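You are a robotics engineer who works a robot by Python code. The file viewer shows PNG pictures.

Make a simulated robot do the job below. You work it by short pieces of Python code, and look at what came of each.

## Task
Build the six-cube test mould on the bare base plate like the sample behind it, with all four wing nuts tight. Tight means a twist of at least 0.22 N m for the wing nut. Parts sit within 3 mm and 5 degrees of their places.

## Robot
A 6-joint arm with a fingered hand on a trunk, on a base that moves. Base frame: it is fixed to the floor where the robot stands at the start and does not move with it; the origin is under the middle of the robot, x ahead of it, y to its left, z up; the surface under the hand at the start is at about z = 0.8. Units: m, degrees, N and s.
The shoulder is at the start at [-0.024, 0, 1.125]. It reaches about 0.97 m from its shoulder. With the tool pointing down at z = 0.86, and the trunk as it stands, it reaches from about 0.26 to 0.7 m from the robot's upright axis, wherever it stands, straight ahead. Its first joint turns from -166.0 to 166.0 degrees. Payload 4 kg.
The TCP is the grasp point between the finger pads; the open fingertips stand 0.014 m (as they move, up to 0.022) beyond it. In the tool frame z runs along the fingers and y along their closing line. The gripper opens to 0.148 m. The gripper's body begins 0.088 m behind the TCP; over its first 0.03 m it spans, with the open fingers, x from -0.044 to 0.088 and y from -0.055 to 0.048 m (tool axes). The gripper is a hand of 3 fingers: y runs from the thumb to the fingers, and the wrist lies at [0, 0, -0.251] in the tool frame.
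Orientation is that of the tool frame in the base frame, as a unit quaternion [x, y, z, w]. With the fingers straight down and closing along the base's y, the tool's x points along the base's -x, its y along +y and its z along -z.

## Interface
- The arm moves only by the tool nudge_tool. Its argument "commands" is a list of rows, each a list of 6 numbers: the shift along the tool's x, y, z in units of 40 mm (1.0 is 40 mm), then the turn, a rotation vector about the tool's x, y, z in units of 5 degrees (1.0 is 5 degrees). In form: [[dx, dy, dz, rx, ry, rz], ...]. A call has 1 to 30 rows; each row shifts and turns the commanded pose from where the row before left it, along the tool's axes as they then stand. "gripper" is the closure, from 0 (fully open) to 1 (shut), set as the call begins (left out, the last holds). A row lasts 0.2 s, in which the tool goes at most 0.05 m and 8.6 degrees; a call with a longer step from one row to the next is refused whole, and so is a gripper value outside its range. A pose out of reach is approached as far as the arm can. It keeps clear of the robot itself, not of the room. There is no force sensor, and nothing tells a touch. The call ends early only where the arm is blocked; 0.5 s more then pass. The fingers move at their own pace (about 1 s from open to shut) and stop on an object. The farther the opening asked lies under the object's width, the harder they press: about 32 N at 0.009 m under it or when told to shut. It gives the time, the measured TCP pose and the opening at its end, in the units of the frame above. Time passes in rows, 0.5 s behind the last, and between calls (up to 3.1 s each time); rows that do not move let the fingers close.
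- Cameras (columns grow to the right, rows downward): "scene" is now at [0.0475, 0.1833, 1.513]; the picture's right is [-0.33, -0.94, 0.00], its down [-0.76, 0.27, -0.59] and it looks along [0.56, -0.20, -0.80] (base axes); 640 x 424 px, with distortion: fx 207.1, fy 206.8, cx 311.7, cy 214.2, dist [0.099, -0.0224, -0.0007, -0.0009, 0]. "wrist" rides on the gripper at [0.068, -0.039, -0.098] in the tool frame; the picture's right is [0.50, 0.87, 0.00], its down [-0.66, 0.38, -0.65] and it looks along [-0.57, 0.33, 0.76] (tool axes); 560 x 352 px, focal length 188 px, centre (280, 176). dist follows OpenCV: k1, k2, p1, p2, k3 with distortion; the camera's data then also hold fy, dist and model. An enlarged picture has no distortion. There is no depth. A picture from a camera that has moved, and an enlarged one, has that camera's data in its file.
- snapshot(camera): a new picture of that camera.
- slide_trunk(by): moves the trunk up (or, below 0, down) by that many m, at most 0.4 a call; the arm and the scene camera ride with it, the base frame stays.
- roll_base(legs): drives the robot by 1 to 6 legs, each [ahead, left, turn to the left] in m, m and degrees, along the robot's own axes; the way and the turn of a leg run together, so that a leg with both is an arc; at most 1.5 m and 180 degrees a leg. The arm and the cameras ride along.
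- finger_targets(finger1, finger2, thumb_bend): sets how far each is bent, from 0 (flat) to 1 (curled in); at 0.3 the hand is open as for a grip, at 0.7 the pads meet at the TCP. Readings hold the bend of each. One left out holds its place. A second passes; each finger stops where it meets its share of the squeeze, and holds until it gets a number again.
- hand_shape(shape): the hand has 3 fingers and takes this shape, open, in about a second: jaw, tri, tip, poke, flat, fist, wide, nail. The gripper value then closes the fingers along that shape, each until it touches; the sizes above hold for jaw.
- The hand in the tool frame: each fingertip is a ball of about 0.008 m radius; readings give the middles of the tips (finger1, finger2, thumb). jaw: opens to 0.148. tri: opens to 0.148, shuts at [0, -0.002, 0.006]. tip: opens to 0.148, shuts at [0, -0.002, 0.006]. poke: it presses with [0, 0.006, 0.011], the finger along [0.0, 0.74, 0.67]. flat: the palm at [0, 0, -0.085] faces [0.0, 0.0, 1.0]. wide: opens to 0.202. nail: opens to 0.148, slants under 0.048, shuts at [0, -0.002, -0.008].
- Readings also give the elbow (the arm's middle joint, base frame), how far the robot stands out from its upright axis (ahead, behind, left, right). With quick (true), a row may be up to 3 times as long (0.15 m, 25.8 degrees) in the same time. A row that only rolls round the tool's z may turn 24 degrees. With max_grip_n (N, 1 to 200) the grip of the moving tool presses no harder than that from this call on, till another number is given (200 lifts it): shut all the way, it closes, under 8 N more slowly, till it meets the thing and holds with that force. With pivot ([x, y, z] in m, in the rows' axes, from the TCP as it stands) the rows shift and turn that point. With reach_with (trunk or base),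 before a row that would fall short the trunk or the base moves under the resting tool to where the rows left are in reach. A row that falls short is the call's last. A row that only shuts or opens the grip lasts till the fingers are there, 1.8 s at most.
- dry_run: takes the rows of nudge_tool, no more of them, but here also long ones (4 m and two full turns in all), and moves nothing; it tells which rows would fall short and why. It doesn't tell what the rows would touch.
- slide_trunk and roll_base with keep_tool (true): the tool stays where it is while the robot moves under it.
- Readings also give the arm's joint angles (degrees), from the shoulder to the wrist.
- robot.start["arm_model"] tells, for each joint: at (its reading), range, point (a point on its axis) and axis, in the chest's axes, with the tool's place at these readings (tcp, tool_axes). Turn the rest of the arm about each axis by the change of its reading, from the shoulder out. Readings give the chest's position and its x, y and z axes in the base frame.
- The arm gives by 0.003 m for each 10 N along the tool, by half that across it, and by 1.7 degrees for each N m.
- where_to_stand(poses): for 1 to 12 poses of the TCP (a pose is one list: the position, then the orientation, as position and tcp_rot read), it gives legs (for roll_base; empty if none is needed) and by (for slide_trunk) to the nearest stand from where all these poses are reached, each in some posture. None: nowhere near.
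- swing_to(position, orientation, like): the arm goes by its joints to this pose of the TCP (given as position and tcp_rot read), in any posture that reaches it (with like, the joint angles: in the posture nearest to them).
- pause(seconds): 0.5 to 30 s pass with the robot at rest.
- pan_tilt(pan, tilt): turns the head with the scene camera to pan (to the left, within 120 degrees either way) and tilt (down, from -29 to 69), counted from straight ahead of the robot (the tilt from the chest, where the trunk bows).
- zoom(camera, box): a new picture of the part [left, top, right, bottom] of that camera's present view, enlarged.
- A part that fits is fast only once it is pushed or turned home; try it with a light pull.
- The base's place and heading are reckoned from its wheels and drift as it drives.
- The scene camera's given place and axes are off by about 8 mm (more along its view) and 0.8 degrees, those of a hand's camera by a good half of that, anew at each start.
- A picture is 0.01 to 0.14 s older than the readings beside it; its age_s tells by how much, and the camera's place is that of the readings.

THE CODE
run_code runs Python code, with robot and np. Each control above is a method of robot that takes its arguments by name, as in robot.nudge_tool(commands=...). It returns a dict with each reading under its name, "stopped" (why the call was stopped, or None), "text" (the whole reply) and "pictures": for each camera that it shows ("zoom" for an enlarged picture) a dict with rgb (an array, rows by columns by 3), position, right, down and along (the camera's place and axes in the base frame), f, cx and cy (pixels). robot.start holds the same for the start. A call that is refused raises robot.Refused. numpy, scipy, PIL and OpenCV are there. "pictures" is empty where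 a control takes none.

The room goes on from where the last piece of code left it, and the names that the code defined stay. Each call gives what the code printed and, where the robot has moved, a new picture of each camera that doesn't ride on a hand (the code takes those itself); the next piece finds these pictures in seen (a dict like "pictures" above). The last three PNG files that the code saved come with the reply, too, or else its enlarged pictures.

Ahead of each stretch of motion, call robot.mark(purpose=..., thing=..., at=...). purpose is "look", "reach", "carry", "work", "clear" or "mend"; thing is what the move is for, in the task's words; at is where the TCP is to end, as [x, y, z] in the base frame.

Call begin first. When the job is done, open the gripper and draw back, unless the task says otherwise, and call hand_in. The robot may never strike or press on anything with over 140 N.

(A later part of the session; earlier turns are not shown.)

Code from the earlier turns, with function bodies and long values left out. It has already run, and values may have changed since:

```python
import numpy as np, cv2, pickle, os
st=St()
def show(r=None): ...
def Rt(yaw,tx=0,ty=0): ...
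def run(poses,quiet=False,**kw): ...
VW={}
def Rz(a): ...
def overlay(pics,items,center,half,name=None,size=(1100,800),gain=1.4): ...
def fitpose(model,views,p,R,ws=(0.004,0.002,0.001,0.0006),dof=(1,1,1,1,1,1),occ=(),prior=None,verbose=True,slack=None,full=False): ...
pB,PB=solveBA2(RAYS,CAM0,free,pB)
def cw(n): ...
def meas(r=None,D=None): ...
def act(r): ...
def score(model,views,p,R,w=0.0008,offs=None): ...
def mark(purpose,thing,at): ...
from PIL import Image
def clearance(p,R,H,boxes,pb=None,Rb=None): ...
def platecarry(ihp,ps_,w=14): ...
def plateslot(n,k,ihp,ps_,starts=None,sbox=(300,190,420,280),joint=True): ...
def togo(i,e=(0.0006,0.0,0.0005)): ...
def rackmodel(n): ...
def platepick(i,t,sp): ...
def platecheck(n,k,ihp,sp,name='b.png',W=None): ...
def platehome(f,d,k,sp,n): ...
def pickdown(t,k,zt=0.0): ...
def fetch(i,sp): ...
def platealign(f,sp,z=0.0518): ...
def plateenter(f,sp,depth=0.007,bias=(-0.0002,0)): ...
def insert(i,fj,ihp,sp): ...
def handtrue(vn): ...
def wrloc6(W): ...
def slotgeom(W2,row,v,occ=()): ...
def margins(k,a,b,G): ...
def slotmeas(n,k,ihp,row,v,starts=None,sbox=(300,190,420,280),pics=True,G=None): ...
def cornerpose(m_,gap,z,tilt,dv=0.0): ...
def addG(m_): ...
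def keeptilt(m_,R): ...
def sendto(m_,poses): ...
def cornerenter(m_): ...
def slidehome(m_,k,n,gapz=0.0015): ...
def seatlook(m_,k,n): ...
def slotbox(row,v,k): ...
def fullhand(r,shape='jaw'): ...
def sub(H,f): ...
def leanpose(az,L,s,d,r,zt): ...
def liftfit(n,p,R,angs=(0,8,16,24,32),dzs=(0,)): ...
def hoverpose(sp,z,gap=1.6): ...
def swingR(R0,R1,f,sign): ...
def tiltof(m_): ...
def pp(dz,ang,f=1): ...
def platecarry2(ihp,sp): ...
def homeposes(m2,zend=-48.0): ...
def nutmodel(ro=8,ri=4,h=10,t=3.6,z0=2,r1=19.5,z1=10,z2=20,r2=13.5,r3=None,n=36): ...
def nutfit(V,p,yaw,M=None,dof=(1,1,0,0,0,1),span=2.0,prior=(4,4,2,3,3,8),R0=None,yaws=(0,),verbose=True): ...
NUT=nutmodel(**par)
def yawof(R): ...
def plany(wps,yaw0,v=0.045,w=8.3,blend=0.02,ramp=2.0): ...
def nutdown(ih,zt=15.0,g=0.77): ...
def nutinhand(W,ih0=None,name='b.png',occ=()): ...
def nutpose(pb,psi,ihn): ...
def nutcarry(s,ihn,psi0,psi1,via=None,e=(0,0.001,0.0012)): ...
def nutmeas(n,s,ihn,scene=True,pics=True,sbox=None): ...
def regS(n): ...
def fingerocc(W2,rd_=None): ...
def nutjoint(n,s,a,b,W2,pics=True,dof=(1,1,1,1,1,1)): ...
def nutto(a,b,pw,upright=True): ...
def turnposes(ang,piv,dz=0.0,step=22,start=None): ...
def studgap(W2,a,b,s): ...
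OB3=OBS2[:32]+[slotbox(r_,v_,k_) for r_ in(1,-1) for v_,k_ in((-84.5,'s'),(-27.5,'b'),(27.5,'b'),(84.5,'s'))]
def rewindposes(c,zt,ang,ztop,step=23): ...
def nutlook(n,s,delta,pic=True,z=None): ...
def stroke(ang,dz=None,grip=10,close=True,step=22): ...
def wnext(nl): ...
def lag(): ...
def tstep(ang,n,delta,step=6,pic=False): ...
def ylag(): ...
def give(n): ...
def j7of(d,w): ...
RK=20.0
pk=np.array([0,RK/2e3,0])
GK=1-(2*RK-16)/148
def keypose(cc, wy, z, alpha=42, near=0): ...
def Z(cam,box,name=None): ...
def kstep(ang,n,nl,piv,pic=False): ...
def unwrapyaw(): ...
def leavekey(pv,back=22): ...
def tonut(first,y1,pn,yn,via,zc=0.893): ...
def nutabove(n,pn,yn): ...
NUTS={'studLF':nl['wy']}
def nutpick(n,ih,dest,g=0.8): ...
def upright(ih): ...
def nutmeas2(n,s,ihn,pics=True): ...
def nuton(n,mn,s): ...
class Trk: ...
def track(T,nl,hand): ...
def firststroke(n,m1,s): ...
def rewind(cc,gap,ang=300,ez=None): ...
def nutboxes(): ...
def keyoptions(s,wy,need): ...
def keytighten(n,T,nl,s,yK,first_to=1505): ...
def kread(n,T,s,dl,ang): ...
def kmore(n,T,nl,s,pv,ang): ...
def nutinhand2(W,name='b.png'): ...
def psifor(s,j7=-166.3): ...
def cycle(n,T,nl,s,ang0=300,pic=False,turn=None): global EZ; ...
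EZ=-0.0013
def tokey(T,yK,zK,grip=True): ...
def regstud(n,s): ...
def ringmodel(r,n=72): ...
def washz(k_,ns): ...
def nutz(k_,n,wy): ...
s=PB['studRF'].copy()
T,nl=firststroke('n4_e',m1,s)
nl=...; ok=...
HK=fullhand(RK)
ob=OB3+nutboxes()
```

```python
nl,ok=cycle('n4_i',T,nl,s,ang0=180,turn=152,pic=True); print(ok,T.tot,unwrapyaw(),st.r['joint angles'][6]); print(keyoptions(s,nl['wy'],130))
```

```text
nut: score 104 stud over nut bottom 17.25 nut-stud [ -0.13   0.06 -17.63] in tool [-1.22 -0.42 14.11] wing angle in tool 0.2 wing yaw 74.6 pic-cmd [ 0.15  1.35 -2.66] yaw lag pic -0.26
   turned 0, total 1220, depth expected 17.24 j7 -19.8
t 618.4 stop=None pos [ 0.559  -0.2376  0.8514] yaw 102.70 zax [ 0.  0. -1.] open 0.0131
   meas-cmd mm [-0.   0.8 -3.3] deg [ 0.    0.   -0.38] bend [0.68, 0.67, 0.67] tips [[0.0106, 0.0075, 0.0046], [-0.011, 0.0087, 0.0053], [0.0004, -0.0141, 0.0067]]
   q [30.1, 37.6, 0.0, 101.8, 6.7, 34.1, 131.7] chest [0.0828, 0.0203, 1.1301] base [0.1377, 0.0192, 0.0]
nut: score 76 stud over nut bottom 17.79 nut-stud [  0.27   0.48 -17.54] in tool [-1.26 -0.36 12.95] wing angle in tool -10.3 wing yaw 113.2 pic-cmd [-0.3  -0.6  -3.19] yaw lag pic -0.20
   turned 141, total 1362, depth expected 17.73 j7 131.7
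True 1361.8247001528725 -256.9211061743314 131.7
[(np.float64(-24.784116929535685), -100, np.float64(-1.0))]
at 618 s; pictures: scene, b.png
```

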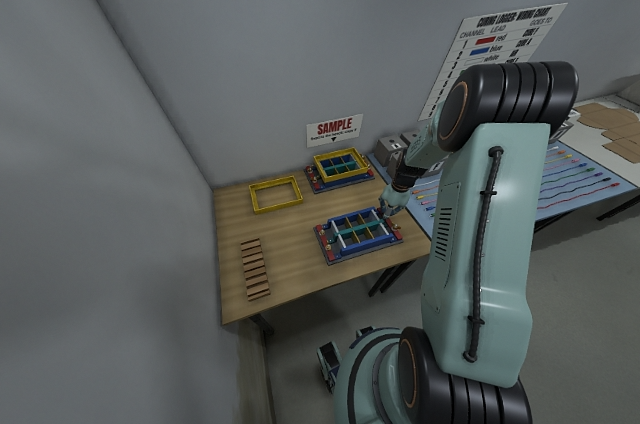

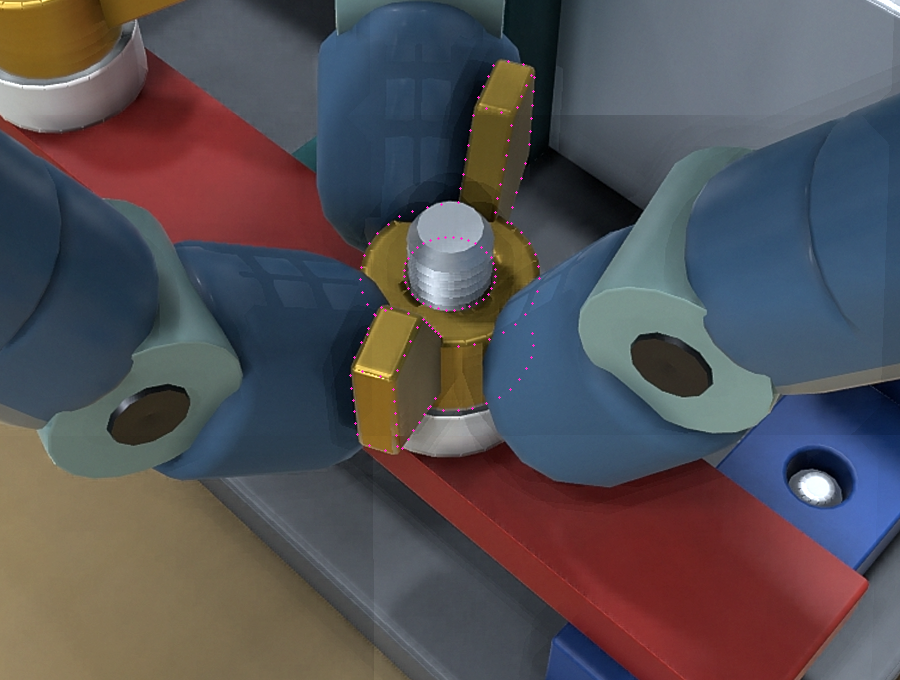

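```python
def tokey(T,yK,zK,grip=True):
    p0=st.cp.copy(); y0=unwrapyaw(); tot=yK-y0; pK=np.r_[T.cc,zK]-Rt(yK).apply(pk); n=max(2,int(np.ceil((abs(tot)-28)/22)))
    AA=[0,0,np.sign(tot)*6]+list(np.linspace(np.sign(tot)*6,tot-np.sign(tot)*6,n+2)[1:])+[tot,tot,tot]; zt=zK+0.019
    ZZ=[p0[2]+0.003,p0[2]+0.013,zt-0.001]+[zt]*n+[zt,zt-0.003,zK+0.006,zK]
    ps=[(np.r_[p0[:2]+(pK[:2]-p0[:2])*np.clip((j-1)/(n+1),0,1),z],Rt(y0+a_)) for j,(a_,z) in enumerate(zip(AA,ZZ))]
    mark('reach','wing nut',pK); run(ps,quick=True,quiet=True,**(dict(gripper=GK,max_grip_n=40) if grip else dict(max_grip_n=40)))
print(EZ,T.cc,s)
yK=-24.8+6
tokey(T,yK,0.8573-EZ); nl=nutlook('n4_k0',s,48,z=0.838); track(T,nl,0); d,w,dm,wm,y,r=give('n4_k0'); T.lag0=(w[2]+wm[2])/2; print('free lag',T.lag0,d,w,wm); show()
```

```text
-0.002038521728719025 [ 0.55888485 -0.23870222] [ 0.55846177 -0.23818501  0.85604666]
nut: score 90 stud over nut bottom 17.77 nut-stud [ -0.24   0.08 -17.71] in tool [-0.38  9.55 18.39] wing angle in tool 48.6 wing yaw 112.9 pic-cmd [-0.79  1.1  -2.62] yaw lag pic 0.25
   turned 0, total 1362, depth expected 17.73 j7 -107.6
free lag 0.24920504187648362 [-0.79026238  1.10454287 -2.61686301] [0.090623   0.16149039 0.25489692] [-0.07601752  0.24459952  0.24351316]
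t 622.1 stop=None pos [ 0.5553 -0.2465  0.858 ] yaw -18.56 zax [-0.0043 -0.0013 -1.    ] open 0.0236
   meas-cmd mm [-0.4  1.7 -1.3] deg [-0.08  0.24  0.24] bend [0.64, 0.63, 0.63] tips [[0.0163, 0.0105, 0.0058], [-0.0172, 0.0104, 0.0055], [-0.0001, -0.0193, 0.0062]]
   q [31.1, 37.3, 0.0, 101.4, 6.5, 35.1, -107.6] chest [0.083, 0.0206, 1.1301] base [0.1378, 0.0192, 0.0]
at 622 s; pictures: scene, b.png
```

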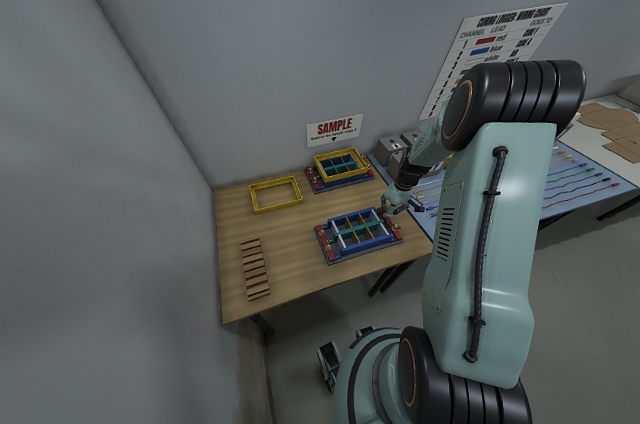

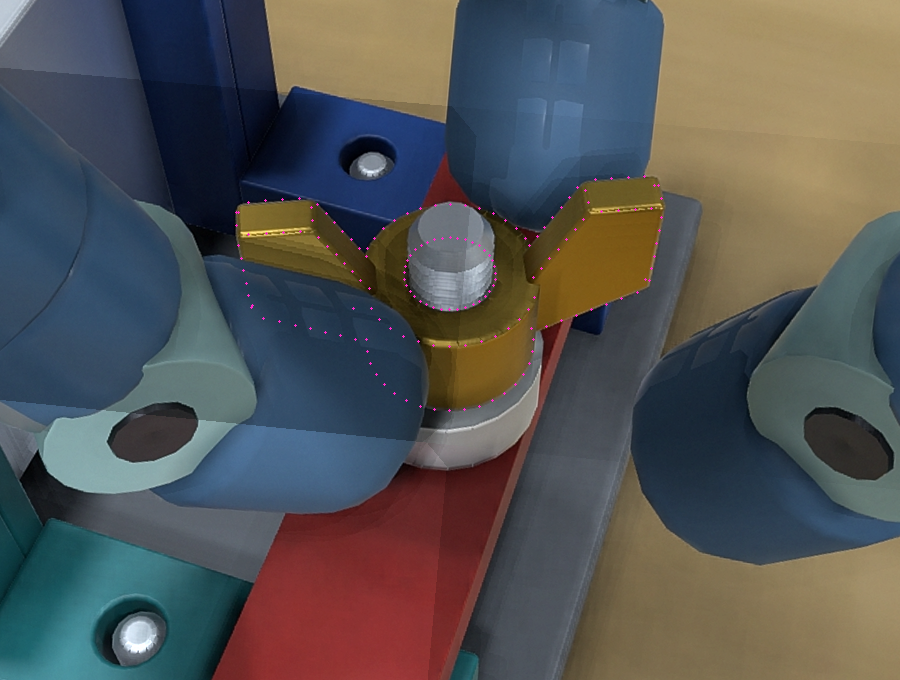

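```python
pv=np.r_[(nl['ih'][0][:2]*0.75+pk[:2]*0.25),0]
ang=nl['delta']-17+(1428-T.tot)
mark('work','wing nut',st.cp); run(turnposes(ang,pv,0,step=12),quiet=True,quick=True)
nl=kread('n4_k1',T,s,17,ang); show()
```

```text
nut: score 96 stud over nut bottom 17.94 nut-stud [ -0.18   0.16 -18.14] in tool [-0.55  9.9  18.64] wing angle in tool 24.6 wing yaw 39.7 pic-cmd [-0.89  1.34 -2.78] yaw lag pic 0.47
   turned 73, total 1435, depth expected 17.98 j7 -9.9
   give 0.28 deg -> 0.16 N m pic [-0.9  1.3 -2.8] [0.04 0.04 0.47] read [-0.06  0.1   0.58] tips [[18.3, 9.4], [-18.2, 10.6]]
t 624.5 stop=None pos [ 0.5496 -0.2341  0.8569] yaw -115.63 zax [-0.0017 -0.0011 -1.    ] open 0.0241
   meas-cmd mm [-0.9  0.5 -2.4] deg [-0.06  0.1   0.58] bend [0.64, 0.63, 0.63] tips [[0.0183, 0.0094, 0.0063], [-0.0182, 0.0106, 0.0066], [-0.0001, -0.0193, 0.0062]]
   q [30.2, 36.1, 0.0, 104.0, 6.7, 33.6, -9.9] chest [0.083, 0.0207, 1.1301] base [0.1378, 0.0192, 0.0]
at 625 s; pictures: scene, b.png
```

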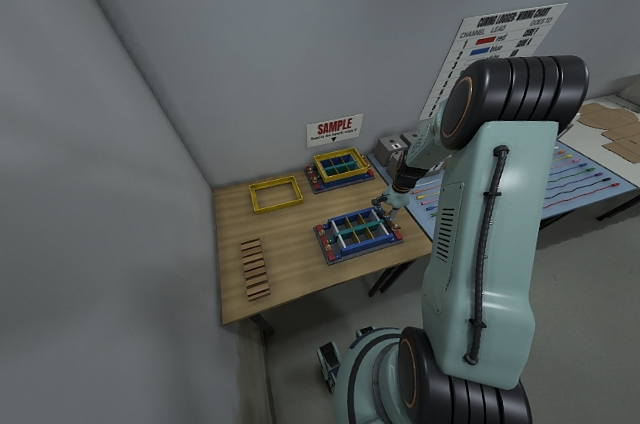

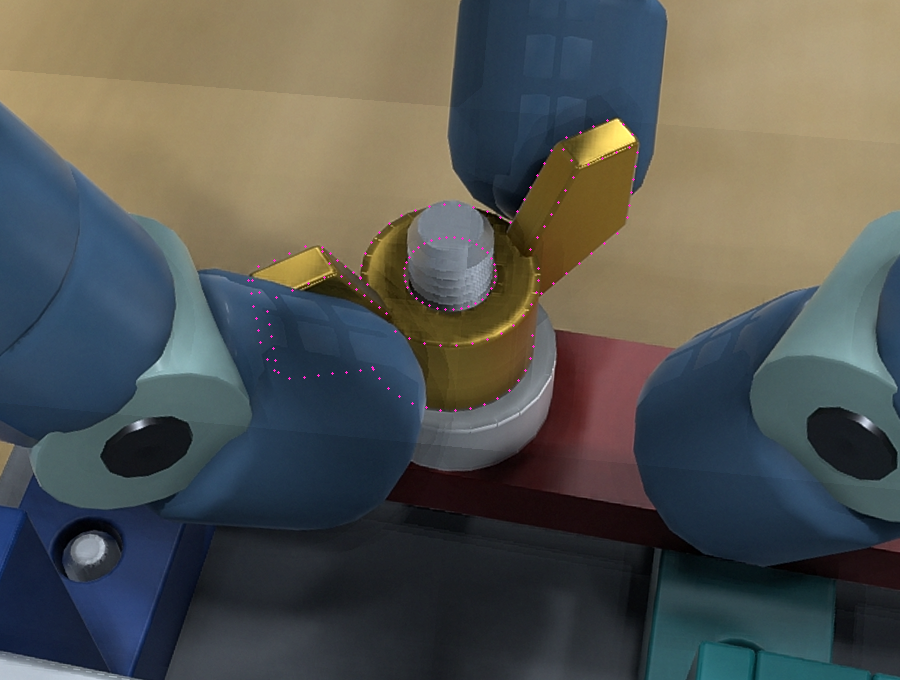

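```python
mark('work','wing nut',st.cp)
act(robot.finger_targets(thumb_bend=0.678))
nl=kmore('n4_k2',T,nl,s,pv,26); show()
```

```text
t 625.5 stop=None pos [ 0.5496 -0.2342  0.8567] yaw -115.79 zax [-0.0023 -0.0038 -1.    ] open 0.0154
   meas-cmd mm [-0.9  0.4 -2.6] deg [-0.22  0.13  0.42] bend [0.63, 0.63, 0.66] tips [[0.0183, 0.0117, 0.0059], [-0.0177, 0.0101, 0.0054], [0.0, -0.0138, 0.0058]]
   q [30.1, 36.1, 0.0, 103.9, 6.6, 33.7, -9.6] chest [0.0831, 0.0206, 1.1301] base [0.1378, 0.0192, 0.0]
nut: score 75 stud over nut bottom 18.05 nut-stud [ -0.5   -0.19 -18.26] in tool [-1.17  9.67 19.45] wing angle in tool 21.4 wing yaw 16.6 pic-cmd [-0.42  1.33 -2.12] yaw lag pic 0.21
   turned 23, total 1458, depth expected 18.06 j7 17.2
   give 0.02 deg -> 0.01 N m pic [-0.4  1.3 -2.1] [-0.17 -0.    0.21] read [-0.11  0.32  0.33] tips [[18.0, 10.1], [-17.8, 11.4]]
t 627.0 stop=None pos [ 0.5532 -0.2306  0.8566] yaw -141.88 zax [-0.0057 -0.002  -1.    ] open 0.0149
   meas-cmd mm [-0.1  0.7 -2.7] deg [-0.11  0.32  0.33] bend [0.63, 0.63, 0.66] tips [[0.018, 0.0101, 0.0065], [-0.0178, 0.0114, 0.0062], [0.0, -0.0138, 0.0058]]
   q [29.6, 36.2, 0.0, 103.7, 6.3, 33.8, 17.2] chest [0.0832, 0.0205, 1.1297] base [0.1378, 0.0192, 0.0]
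at 627 s; pictures: scene, b.png
```

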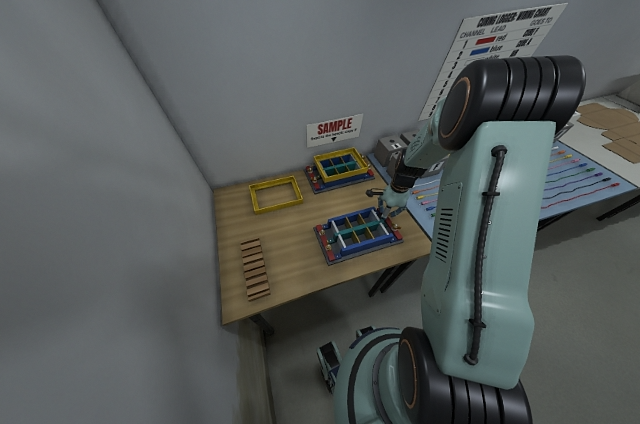

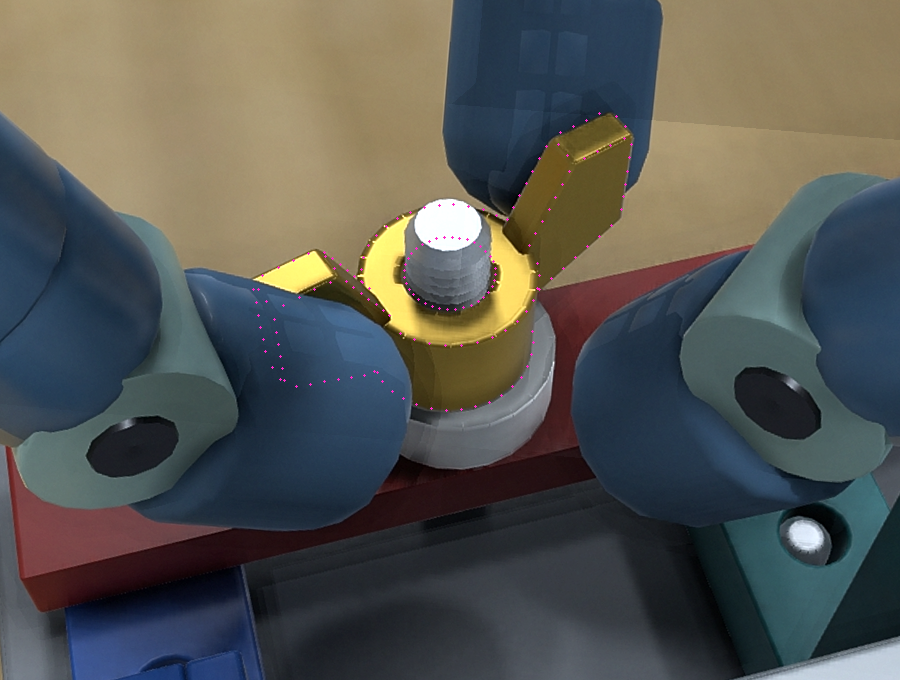

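```python
nl=kmore('n4_k3',T,nl,s,pv,24)
if nl['lag']-T.lag0<0.45: nl=kmore('n4_k4',T,nl,s,pv,18)
show()
```

```text
nut: score 82 stud over nut bottom 18.16 nut-stud [ -0.59  -0.1  -18.45] in tool [-1.35  9.31 18.99] wing angle in tool 16.7 wing yaw 177.4 pic-cmd [-0.01  0.72 -2.75] yaw lag pic 0.38
   turned 19, total 1478, depth expected 18.13 j7 41.7
   give 0.27 deg -> 0.16 N m pic [-0.   0.7 -2.7] [0.02 0.34 0.38] read [-0.06  0.46  0.66] tips [[17.7, 7.9], [-18.5, 12.6]]
nut: score 88 stud over nut bottom 18.01 nut-stud [ -0.17   0.4  -18.18] in tool [-1.37  9.96 18.9 ] wing angle in tool 8.4 wing yaw 168.1 pic-cmd [ 0.38  1.57 -2.6 ] yaw lag pic 0.72
   turned 9, total 1487, depth expected 18.16 j7 60.1
   give 0.54 deg -> 0.32 N m pic [ 0.4  1.6 -2.6] [0.   0.46 0.72] read [-0.2   0.69  0.86] tips [[18.5, 5.7], [-19.1, 14.4]]
t 629.3 stop=None pos [ 0.5598 -0.2273  0.8562] yaw 176.65 zax [-0.0121 -0.0037 -0.9999] open 0.0122
   meas-cmd mm [-0.2  2.2 -3.1] deg [-0.2   0.69  0.86] bend [0.64, 0.61, 0.66] tips [[0.0185, 0.0057, 0.006], [-0.0191, 0.0144, 0.0074], [0.0, -0.0138, 0.0058]]
   q [28.9, 36.8, 0.0, 102.3, 5.7, 34.8, 60.1] chest [0.0831, 0.0205, 1.1297] base [0.1378, 0.0192, 0.0]
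at 629 s; pictures: scene, b.png
```

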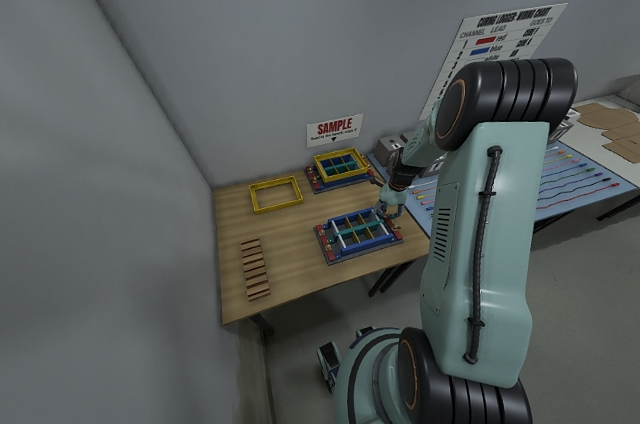

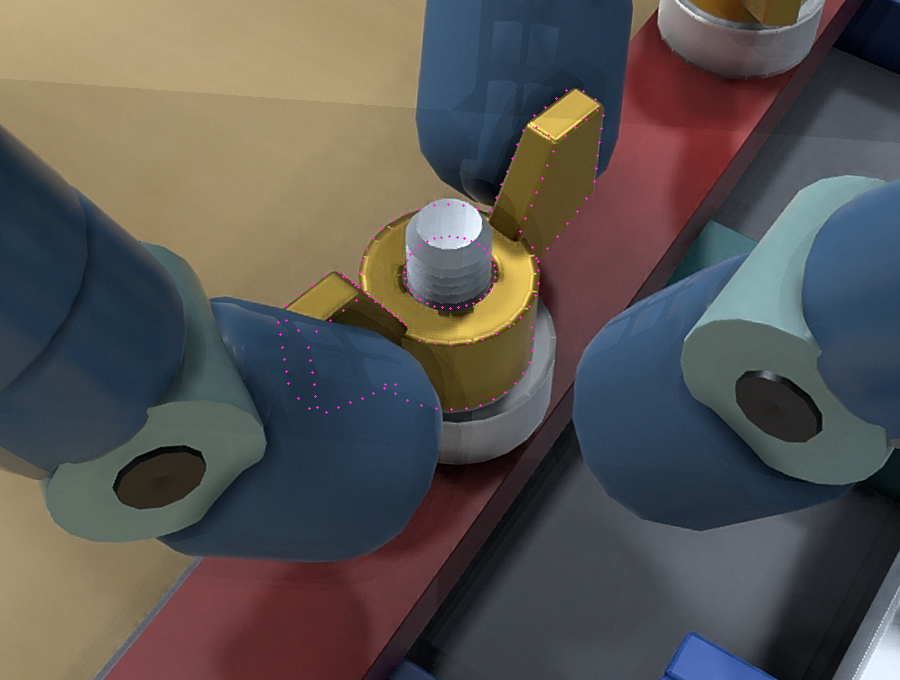

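```python
nl=kmore('n4_k5',T,nl,s,pv,12); show()
```

```text
nut: score 92 stud over nut bottom 18.12 nut-stud [ -0.08   0.15 -18.15] in tool [-1.18  9.95 18.91] wing angle in tool 2.7 wing yaw 161.7 pic-cmd [ 0.32  1.19 -2.58] yaw lag pic 0.60
   turned 6, total 1493, depth expected 18.19 j7 72.4
   give 0.44 deg -> 0.26 N m pic [ 0.3  1.2 -2.6] [-0.11  0.43  0.6 ] read [-0.37  0.63  0.78] tips [[18.8, 5.2], [-18.2, 16.3]]
t 630.0 stop=None pos [ 0.5613 -0.2267  0.8563] yaw 164.57 zax [-0.011  -0.0066 -0.9999] open 0.0114
   meas-cmd mm [-0.7  3.3 -3. ] deg [-0.37  0.63  0.78] bend [0.64, 0.61, 0.66] tips [[0.0188, 0.0052, 0.0059], [-0.0182, 0.0163, 0.0073], [0.0, -0.0138, 0.0058]]
   q [28.8, 36.9, 0.0, 101.9, 5.5, 35.0, 72.4] chest [0.0832, 0.0205, 1.1297] base [0.1378, 0.0192, 0.0]
at 630 s; pictures: scene, b.png
```

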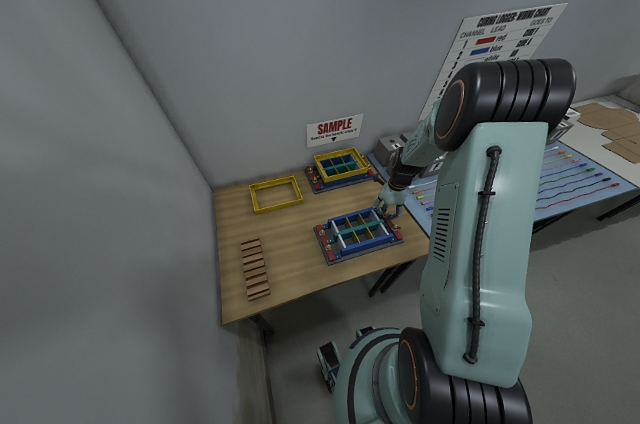

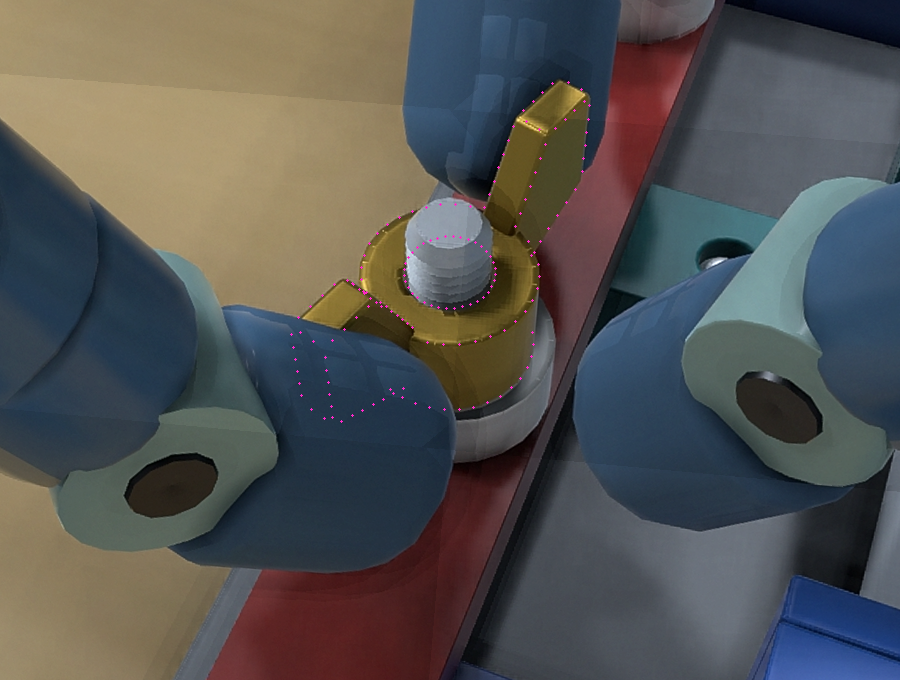

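```python
nl=kmore('n4_k6',T,nl,s,pv,12); show()
```

```text
nut: score 86 stud over nut bottom 18.42 nut-stud [ -0.28  -0.11 -18.69] in tool [-1.74 10.02 19.57] wing angle in tool -4.0 wing yaw 156.6 pic-cmd [ 0.57  0.48 -2.43] yaw lag pic 0.76
   turned 5, total 1498, depth expected 18.20 j7 83.7
   give 0.51 deg -> 0.30 N m pic [ 0.6  0.5 -2.4] [0.14 0.3  0.76] read [-0.    0.47  0.76] tips [[19.0, 3.0], [-17.8, 18.5]]
t 630.9 stop=None pos [ 0.5636 -0.2287  0.8565] yaw 152.54 zax [-0.0082 -0.0001 -1.    ] open 0.0101
   meas-cmd mm [-0.2  2.  -2.8] deg [-0.    0.47  0.76] bend [0.65, 0.61, 0.66] tips [[0.019, 0.003, 0.0053], [-0.0178, 0.0185, 0.0066], [0.0, -0.0138, 0.0058]]
   q [28.9, 37.2, 0.0, 101.4, 6.0, 35.3, 83.7] chest [0.0833, 0.0206, 1.1297] base [0.1378, 0.0192, 0.0]
at 631 s; pictures: scene, b.png
```

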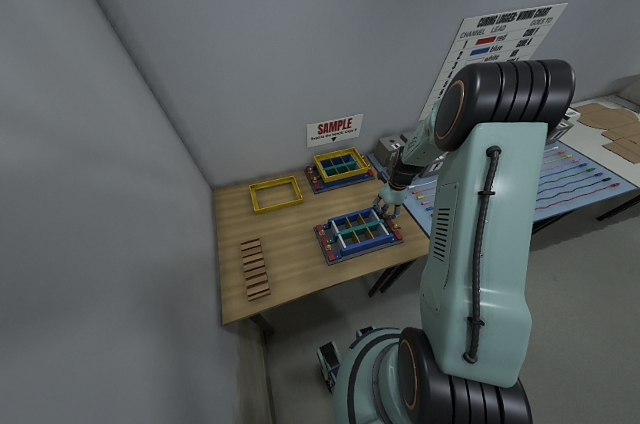

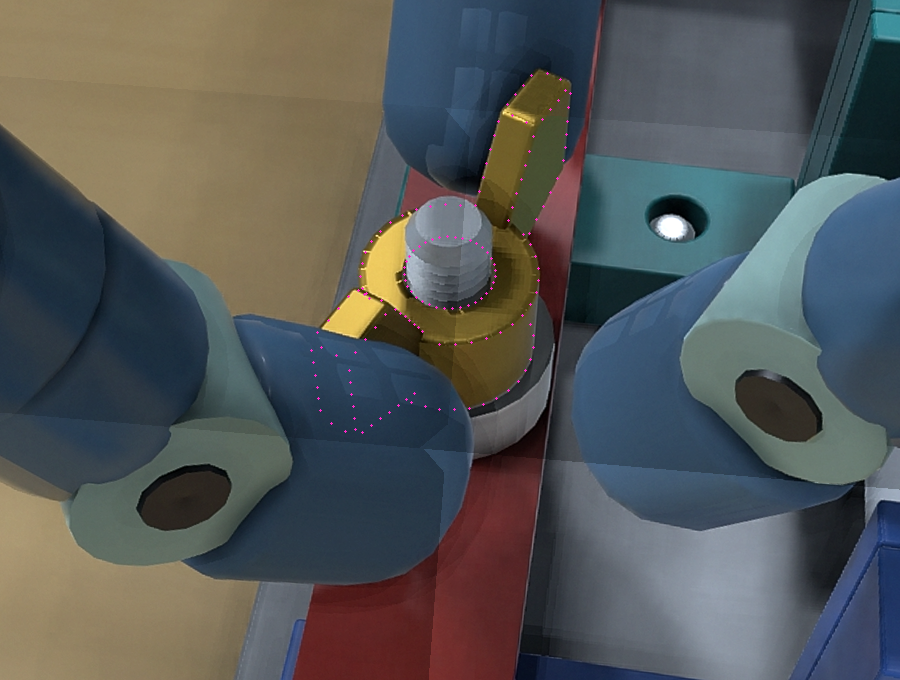

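```python
for k_ in VW:
    if '_k' in k_ or 'key' in k_:
        r=VW[k_]['r']; p,R=VW[k_]['cmd']; pm,Rm=meas(r,VW[k_]['D'])
        print(k_,'t %.1f'%r['time_s'],'cmd yaw %.1f'%yawof(R),'lag %.2f'%np.degrees((Rm*R.inv()).as_rotvec())[2],'j7',r['joint angles'][6],'tips',np.round(np.array(r['fingertips'])[:,:2]*1e3,1).tolist(),r['bend'])
```

```text
wn3_k t 399.1 cmd yaw 107.0 lag -0.13 j7 166.0 tips [[13.0, 6.8], [-11.2, 7.1], [0.7, -14.0]] [0.66, 0.68, 0.66]
wn2_k0 t 494.8 cmd yaw -85.6 lag -0.19 j7 -1.5 tips [[17.3, 10.0], [-16.8, 10.0], [0.1, -20.0]] [0.64, 0.64, 0.63]
wn2_k1 t 496.7 cmd yaw -142.9 lag 0.18 j7 59.1 tips [[17.3, 6.7], [-17.6, 14.4], [0.1, -20.0]] [0.64, 0.62, 0.63]
wn2_k2 t 498.0 cmd yaw -160.9 lag 0.79 j7 76.0 tips [[17.2, 8.0], [-19.3, 12.7], [0.1, -20.0]] [0.64, 0.62, 0.63]
wn2_k3 t 498.9 cmd yaw -173.9 lag 1.08 j7 89.1 tips [[18.5, 7.7], [-18.7, 13.0], [0.1, -20.0]] [0.64, 0.62, 0.63]
wn1_k0 t 557.5 cmd yaw -104.2 lag 0.15 j7 -29.7 tips [[14.2, 10.2], [-18.3, 10.0], [-0.6, -17.5]] [0.67, 0.63, 0.65]
wn1_k0b t 557.5 cmd yaw -104.2 lag 0.15 j7 -29.7 tips [[14.2, 10.2], [-18.3, 10.0], [-0.6, -17.5]] [0.67, 0.63, 0.65]
wn1_k0c t 558.6 cmd yaw -96.2 lag -0.12 j7 -35.9 tips [[18.3, 9.5], [-18.3, 10.0], [-0.6, -17.5]] [0.63, 0.63, 0.65]
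wn1_k0d t 559.8 cmd yaw -96.2 lag -0.12 j7 -36.6 tips [[18.3, 9.5], [-18.3, 10.0], [-0.6, -17.5]] [0.63, 0.63, 0.65]
wn1_k1 t 561.2 cmd yaw -132.0 lag 0.38 j7 -0.2 tips [[19.3, 7.9], [-18.6, 12.8], [-0.6, -17.5]] [0.63, 0.62, 0.65]
wn1_k2 t 562.1 cmd yaw -144.0 lag 0.69 j7 12.3 tips [[20.3, 4.2], [-18.9, 14.2], [-0.6, -17.5]] [0.64, 0.61, 0.65]
wn4_k0 t 622.1 cmd yaw -18.8 lag 0.24 j7 -107.6 tips [[16.3, 10.5], [-17.2, 10.4], [-0.1, -19.3]] [0.64, 0.63, 0.63]
wn4_k1 t 624.5 cmd yaw -116.2 lag 0.58 j7 -9.9 tips [[18.3, 9.4], [-18.2, 10.6], [-0.1, -19.3]] [0.64, 0.63, 0.63]
wn4_k2 t 627.0 cmd yaw -142.2 lag 0.33 j7 17.2 tips [[18.0, 10.1], [-17.8, 11.4], [0.0, -13.8]] [0.63, 0.63, 0.66]
wn4_k3 t 628.2 cmd yaw -166.2 lag 0.66 j7 41.7 tips [[17.7, 7.9], [-18.5, 12.6], [0.0, -13.8]] [0.64, 0.62, 0.66]
wn4_k4 t 629.3 cmd yaw 175.8 lag 0.86 j7 60.1 tips [[18.5, 5.7], [-19.1, 14.4], [0.0, -13.8]] [0.64, 0.61, 0.66]
wn4_k5 t 630.0 cmd yaw 163.8 lag 0.78 j7 72.4 tips [[18.8, 5.2], [-18.2, 16.3], [0.0, -13.8]] [0.64, 0.61, 0.66]
wn4_k6 t 630.9 cmd yaw 151.8 lag 0.76 j7 83.7 tips [[19.0, 3.0], [-17.8, 18.5], [0.0, -13.8]] [0.65, 0.61, 0.66]
at 631 s; pictures: none, as the robot has not moved
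```

```python
mark('work','wing nut',st.cp)
act(robot.finger_targets(finger1=0.633,finger2=0.633))
nl=kread('n4_k7',T,s,nl['delta']+6,6)
```

```text
t 632.2 stop=None pos [ 0.5604 -0.2338  0.8559] yaw 151.96 zax [-0.0063 -0.0005 -1.    ] open 0.0149
   meas-cmd mm [-3.4 -3.  -3.4] deg [-0.03  0.36  0.17] bend [0.62, 0.62, 0.66] tips [[0.0191, 0.0089, 0.0075], [-0.0181, 0.0134, 0.0062], [0.0, -0.0138, 0.0058]]
   q [29.3, 37.1, 0.0, 101.6, 5.7, 35.1, 84.3] chest [0.0815, 0.0188, 1.1288] base [0.1377, 0.0191, 0.0]
nut: score 91 stud over nut bottom 18.45 nut-stud [ -0.29   0.19 -18.79] in tool [-1.14  4.48 19.45] wing angle in tool -6.0 wing yaw 157.9 pic-cmd [-2.48 -3.85 -2.65] yaw lag pic 0.10
   turned -1, total 1497, depth expected 18.20 j7 84.3
   give -0.11 deg -> -0.07 N m pic [-2.5 -3.9 -2.6] [0.   0.28 0.1 ] read [-0.03  0.36  0.17] tips [[19.1, 8.9], [-18.1, 13.4]]
at 632 s; pictures: scene, b.png
```

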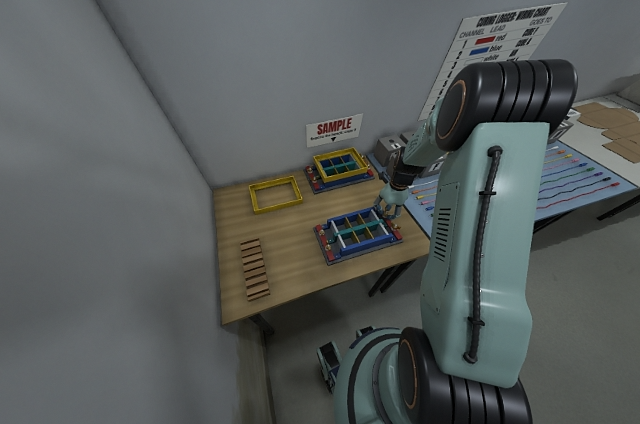

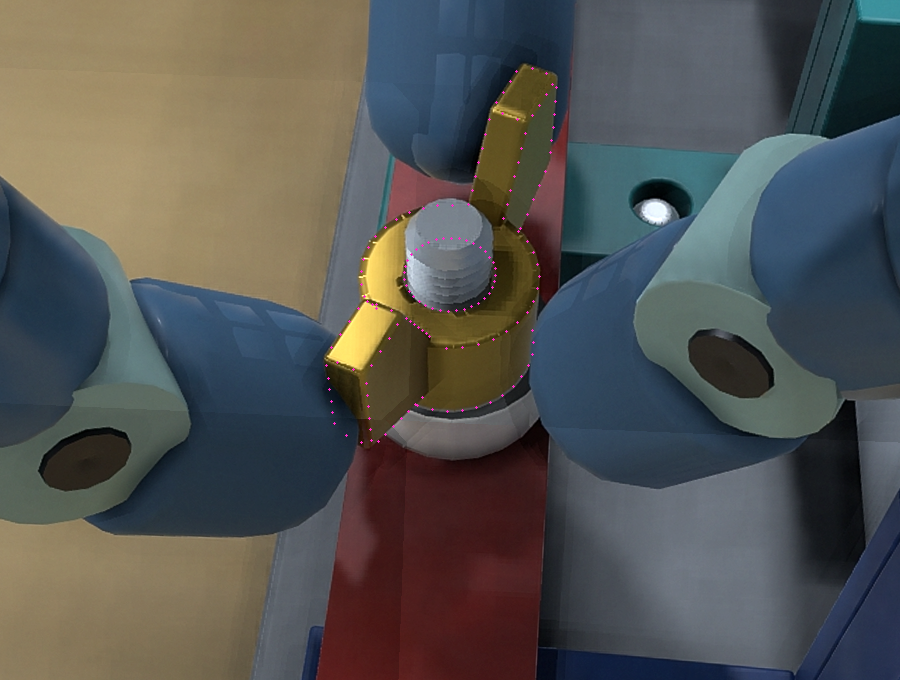

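```python
def nutfit(n,s,wy,z,win=8):
    W2=wrloc6(cw(n)); occ=fingerocc(W2); res=[]
    for dz in(-0.001,0.001):
        for dy in(-win,0,win):
            a,b=fitpose(NUT,[W2],np.r_[s[:2],z+dz],Rz(wy+dy),ws=(0.0015,0.001,0.0006,0.0004),dof=(1,1,1,0,0,1),prior=(0.7,0.7,2,1,1,8),occ=occ,verbose=False); res.append((score(NUT,[W2],a,b),a,b))
    sc,a,b=max(res,key=lambda x:x[0]); g=studgap(W2,a,b,s); wy=np.degrees(np.arctan2(*b.apply([1,0,0])[1::-1]))%180
    return sc,g,wy,a,b,W2
print([k_ for k_ in VW if k_.startswith('wn1') or k_.startswith('wn4') or k_.startswith('wn2')])
for n,sk,wy in [('wn1_k0','studRN',31.5),('wn1_k0d','studRN',31.5),('wn1_k1','studRN',31.5),('wn1_k2','studRN',31.5),('wn2_k3','studLN',174),('wn4_k4','studRN',31.5),('wn4_k3','studRN',31.5),('wn4_ib','studRN',31.5),('wn4_k1','studRN',31.5)]:
    try:
        sc,g,w_,a,b,W2=nutfit(n,PB[sk],wy,0.838); print(n,sk,sc,'gap %.2f'%(g*1e3),'wy %.1f'%w_,np.round((a-PB[sk])*1e3,2))
    except Exception as e: print(n,e)
```

```text
['wn2_c', 'wn2_d1', 'wn2_d2', 'wn2_e', 'wn2_f0a', 'wn2_f0b', 'wn2_f1a', 'wn2_f1b', 'wn2_f2a', 'wn2_f2b', 'wn2_ga', 'wn2_gb', 'wn2_k0', 'wn2_k1', 'wn2_k2', 'wn2_k3', 'wn1_c', 'wn1_c2', 'wn1_d1', 'wn1_d2', 'wn1_e', 'wn1_f0a', 'wn1_f0b', 'wn1_f1a', 'wn1_f1b', 'wn1_f2a', 'wn1_f2b', 'wn1_ga', 'wn1_gb', 'wn1_gc', 'wn1_gd', 'wn1_k0', 'wn1_k0b', 'wn1_k0c', 'wn1_k0d', 'wn1_k1', 'wn1_k2', 'wn1_m0', 'wn1_m1', 'wn1_m2', 'wn1_m3', 'wn1_m5', 'wn1_m6', 'wn4_c', 'wn4_c2', 'wn4_d1', 'wn4_d2', 'wn4_e', 'wn4_fa', 'wn4_fb', 'wn4_ga', 'wn4_gb', 'wn4_ha', 'wn4_hb', 'wn4_ia', 'wn4_ib', 'wn4_k0', 'wn4_k1', 'wn4_k2', 'wn4_k3', 'wn4_k4', 'wn4_k5', 'wn4_k6', 'wn4_k7']
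wn1_k0 studRN 78 gap 18.15 wy 32.8 [  0.23  -0.08 -17.61]
wn1_k0d studRN 93 gap 18.00 wy 34.4 [  0.32  -0.11 -17.69]
wn1_k1 studRN 74 gap 17.86 wy 32.4 [  0.08  -0.02 -18.47]
wn1_k2 studRN 78 gap 17.90 wy 32.2 [ -0.19  -0.05 -18.4 ]
wn2_k3 studLN 85 gap 18.04 wy 174.2 [ -0.2    0.31 -17.74]
wn4_k4 studRN 98 gap 18.18 wy 32.8 [ -0.24   0.27 -18.6 ]
wn4_k3 studRN 103 gap 18.02 wy 32.7 [  0.18   0.41 -17.86]
wn4_ib studRN 99 gap 18.00 wy 32.8 [  0.26   0.53 -18.03]
wn4_k1 studRN 37 gap 18.18 wy 31.3 [ -0.23  -0.05 -19.04]
at 632 s; pictures: none, as the robot has not moved
```

```python
ims=[]
for n,sk in [('wn4_ib','studRN'),('wn4_k4','studRN'),('wn4_k0','studRF'),('wn4_k1','studRF'),('wn4_k4','studRF'),('wn4_k7','studRF')]:
    W2=wrloc6(cw(n)); overlay(W2,[],np.r_[PB[sk][:2],0.840],0.022,'c.png',size=(520,420)); ims.append(np.array(Image.open('c.png').convert('RGB')))
Image.fromarray(np.vstack([np.hstack(ims[:3]),np.hstack(ims[3:])])).save('c.png')
```

```text
at 632 s; pictures: c.png
```

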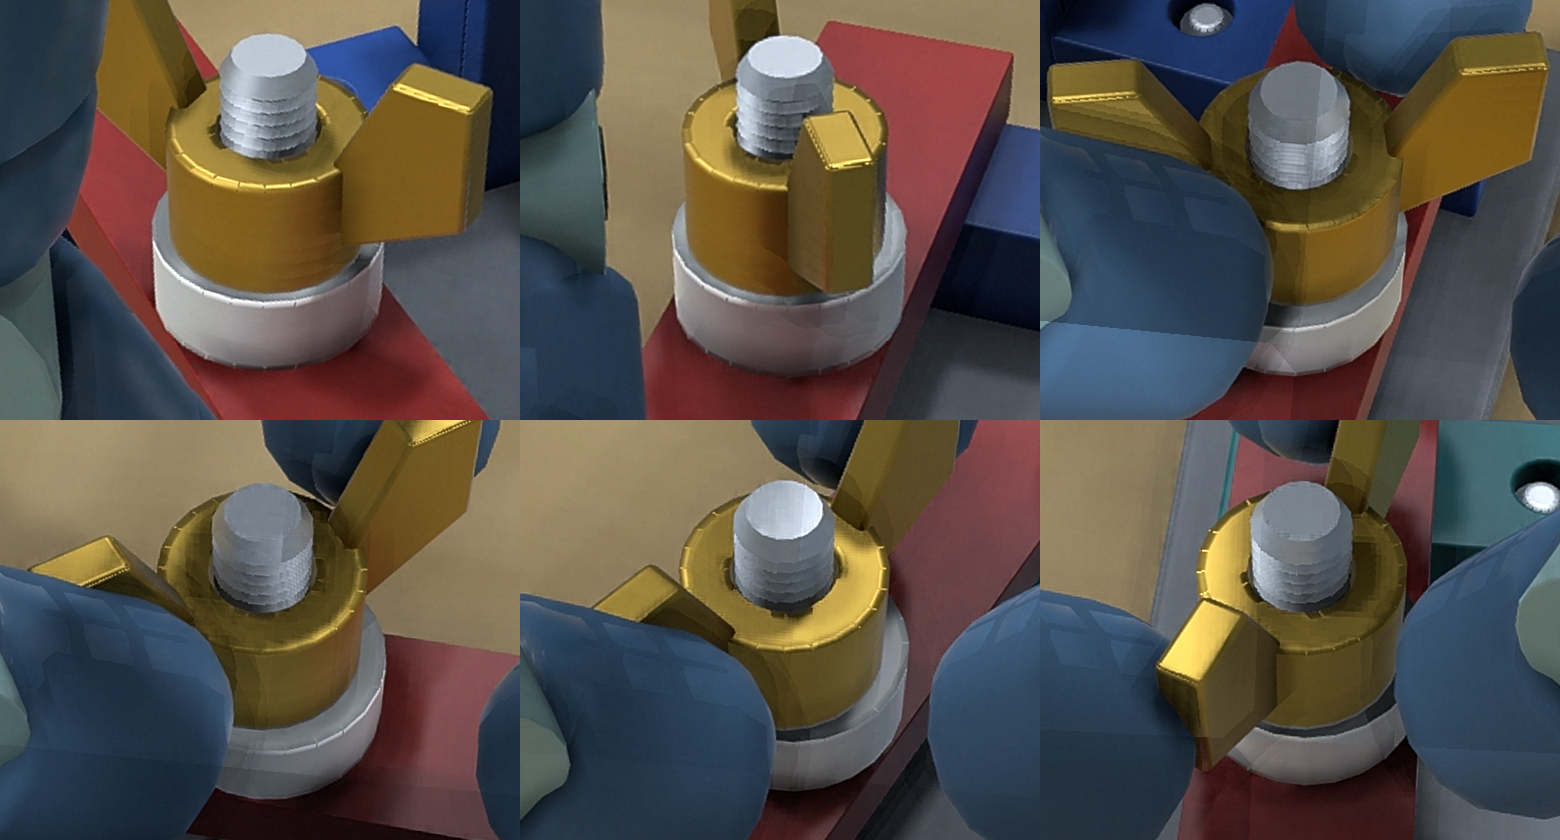

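```python
def nutfit2(n,s,z):
    W2=wrloc6(cw(n)); occ=fingerocc(W2); res=[]
    for dy in range(0,180,15):
        a,b=fitpose(NUT,[W2],np.r_[s[:2],z],Rz(dy),ws=(0.0015,0.001,0.0006,0.0004),dof=(1,1,1,0,0,1),prior=(0.7,0.7,2,1,1,8),occ=occ,verbose=False); res.append((score(NUT,[W2],a,b),a,b))
    sc,a,b=max(res,key=lambda x:x[0]); g=studgap(W2,a,b,s); wy=np.degrees(np.arctan2(*b.apply([1,0,0])[1::-1]))%180
    return sc,g,wy,a
import time
for n,z in [('wn1_d2',13),('wn1_f0a',14.1),('wn1_f1a',15.2),('wn1_f2a',16.2),('wn1_ga',17.2),('wn1_gb',18),('wn1_gc',18),('wn1_gd',18)]:
    t0=time.time(); sc,g,w_,a=nutfit2(n,PB['studRN'],0.856-z/1e3); r=VW[n]['r']
    print(n,sc,'gap %.2f'%(g*1e3),'wy %.1f'%w_,'j7',r['joint angles'][6],'hand yaw %.1f'%yawof(VW[n]['cmd'][1]),np.round((a-PB['studRN'])*1e3,2),'%.1f s'%(time.time()-t0))
```

```text
wn1_d2 81 gap 12.91 wy 30.3 j7 -165.2 hand yaw 34.2 [  0.45   0.16 -13.48] 9.4 s
wn1_f0a 104 gap 14.02 wy 60.4 j7 -130.8 hand yaw 0.1 [  0.2   -0.16 -14.59] 9.0 s
wn1_f1a 102 gap 15.08 wy 127.9 j7 -139.1 hand yaw 8.3 [  0.09  -0.41 -15.44] 9.9 s
wn1_f2a 103 gap 16.12 wy 6.9 j7 -138.6 hand yaw 7.7 [  0.12  -0.23 -16.68] 8.3 s
wn1_ga 104 gap 17.13 wy 76.7 j7 -148.0 hand yaw 16.9 [  0.18   0.1  -17.16] 8.9 s
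wn1_gb 76 gap 18.28 wy 31.7 j7 133.5 hand yaw 95.9 [ -0.14   0.26 -18.84] 8.5 s
wn1_gc 78 gap 18.32 wy 31.6 j7 133.5 hand yaw 95.9 [ -0.17   0.27 -18.91] 7.5 s
wn1_gd 80 gap 17.98 wy 33.0 j7 83.0 hand yaw 145.9 [ -0.57  -0.27 -18.86] 5.8 s
at 632 s; pictures: none, as the robot has not moved
```

```python
NUTS['studRF']=157.5; NUTS['studRN']=32.8
def obs_except(k_):
    sv=NUTS.pop(k_); o=OB3+nutboxes(); NUTS[k_]=sv; return o
pk1=np.array([0.001,0.010,0])
for k_,ys in(('studRN',range(265,200,-6)),('studRF',range(392,310,-8))):
    ob=obs_except(k_)
    print(k_,[(y,float(clearance(np.r_[PB[k_][:2],0.857]-Rt(y).apply(pk1),Rt(y),HK,ob)[0])) for y in ys])
print(unwrapyaw(),st.r['joint angles'][6],st.cp,EZ)
```

```text
studRN [(265, 13.5), (259, 12.1), (253, 11.3), (247, 11.1), (241, 11.0), (235, 7.7), (229, 4.7), (223, 2.0), (217, -0.3), (211, -0.9), (205, 0.4)]
studRF [(392, 11.2), (384, 13.5), (376, 14.0), (368, 14.0), (360, 14.0), (352, 14.0), (344, 14.0), (336, 14.0), (328, 12.5), (320, 11.6), (312, 11.8)]
-208.21436815869802 84.3 [ 0.56386871 -0.23073462  0.85933852] -0.002038521728719025
at 632 s; pictures: none, as the robot has not moved
```

```python
def keymove(first,cc,yK,zK,y1,lift=0.023,**kw):
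    p1=first[-1][0]; pK=np.r_[cc,zK]-Rt(yK).apply(pk1); tot=yK-y1; n=max(2,int(np.ceil((abs(tot)-12)/22))); zt=zK+lift
    AA=[6]+list(np.linspace(6,tot-6,n+1)[1:])+[tot,tot,tot,tot]; ZZ=[zt]*(n+2)+[zt-0.006,zK+0.006,zK]
    f=np.clip(np.array(AA)/tot,0,1); f=f*f*(3-2*f)
    ps=first+[(np.r_[p1[:2]+(pK[:2]-p1[:2])*f_,z],Rt(y1+a_)) for a_,z,f_ in zip(AA,ZZ,f)]
    return ps,pK
sR=PB['studRN']; T2=Trk(); T2.cc=sR[:2]+[0.0003,-0.0006]; T2.wy=32.8; T2.tot=1438
y0=unwrapyaw(); p0=st.cp.copy(); ey=st.cR.apply([0,1,0]); zK=0.8573-EZ
first=[(p0+ey*0.006,st.cR),(p0+ey*0.007+[0,0,0.005],st.cR),(p0+ey*0.007+[0,0,0.015],st.cR),(p0+ey*0.007+[0,0,0.022],st.cR)]
ps,pK=keymove(first,T2.cc,32.8+48-180,zK,y0)
mark('mend','wing nut',pK); run(ps,quick=True,gripper=GK,max_grip_n=40)
nl2=nutlook('n1_r0',sR,48,z=0.838); track(T2,nl2,0); d,w,dm,wm,y,r=give('n1_r0'); T2.lag0=(w[2]+wm[2])/2; print('free lag',T2.lag0,d,w,wm)
print(nutfit('wn1_r0',PB['studRF'],157.5,0.838)[:3])
```

```text
t 635.4 stop=None pos [ 0.4819 -0.2364  0.8585] yaw -98.88 zax [-0.0059 -0.0024 -1.    ] open 0.0234
   meas-cmd mm [-1.   0.9 -0.8] deg [-0.14  0.34  0.32] bend [0.63, 0.64, 0.63] tips [[0.018, 0.0102, 0.0058], [-0.0169, 0.0096, 0.0064], [-0.0001, -0.0204, 0.0052]]
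   q [34.7, 31.3, 0.0, 115.6, 8.8, 27.2, -33.5] chest [0.0846, 0.0207, 1.1295] base [0.1378, 0.0192, 0.0]
nut: score 99 stud over nut bottom 18.02 nut-stud [  0.37  -0.09 -17.38] in tool [ 1.2  10.12 19.21] wing angle in tool 48.3 wing yaw 33.3 pic-cmd [ 0.04  0.19 -1.4 ] yaw lag pic 0.77
   turned -0, total 1438, depth expected 17.99 j7 -33.5
free lag 0.5440429737138475 [ 0.03705935  0.19268654 -1.40141912] [0.00548867 0.37287158 0.77265176] [-0.1361016   0.33577641  0.31543419]
(np.int64(35), np.float64(0.018091092240714184), np.float64(157.03397049054084))
at 635 s; pictures: scene, b.png
```

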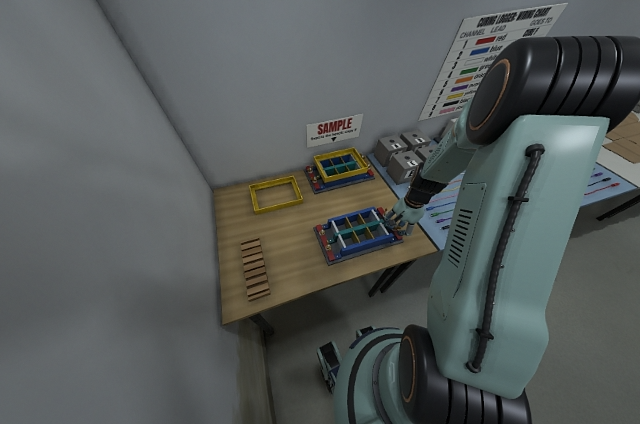

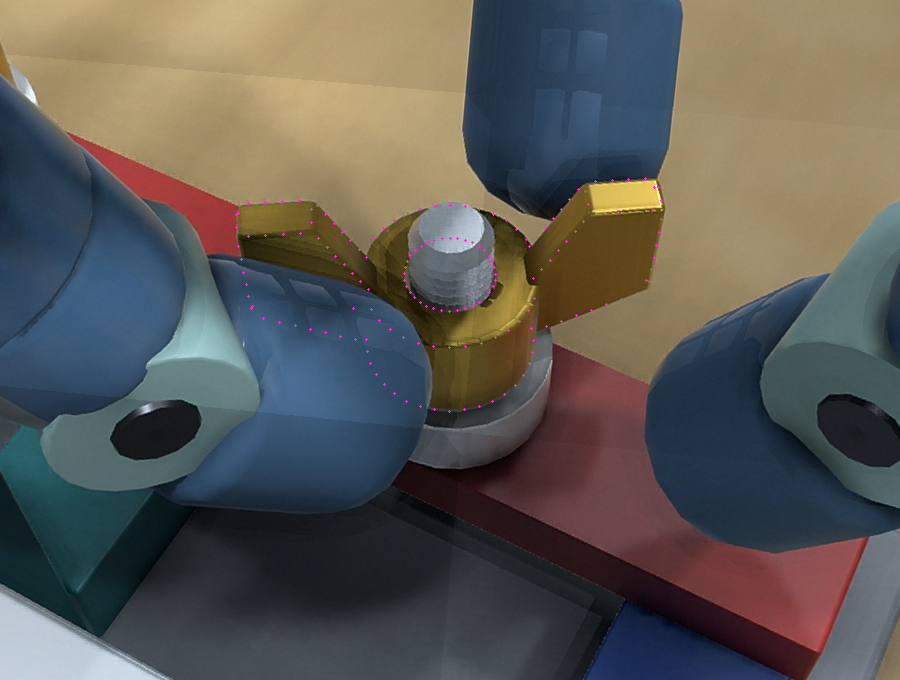

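```python
pv2=np.r_[nl2['ih'][0][:2],0]
mark('work','wing nut',st.cp); ps=turnposes(38,pv2,0,step=8); run(ps+[ps[-1]]*5,quiet=True)
nl2=kread('n1_r1',T2,sR,11,5); show()
```

```text
nut: score 71 stud over nut bottom 17.89 nut-stud [ -0.06   0.09 -18.19] in tool [ 0.14 10.43 19.41] wing angle in tool 11.4 wing yaw 32.3 pic-cmd [ 0.04  1.45 -2.08] yaw lag pic 0.82
   turned 1, total 1439, depth expected 17.99 j7 5.4
   give 0.28 deg -> 0.17 N m pic [ 0.   1.4 -2.1] [-0.28  0.27  0.82] read [-0.19  0.17  0.83] tips [[18.9, 5.4], [-17.5, 13.8]]
t 638.0 stop=None pos [ 0.4854 -0.2288  0.8568] yaw -136.37 zax [-0.003  -0.0033 -1.    ] open 0.0243
   meas-cmd mm [ 0.2  2.3 -2.5] deg [-0.19  0.17  0.83] bend [0.64, 0.62, 0.63] tips [[0.0189, 0.0054, 0.0047], [-0.0175, 0.0138, 0.0069], [-0.0001, -0.0204, 0.0052]]
   q [33.8, 31.1, 0.0, 115.9, 8.4, 27.0, 5.4] chest [0.0846, 0.0207, 1.1295] base [0.1378, 0.0192, 0.0]
at 638 s; pictures: scene, b.png
```

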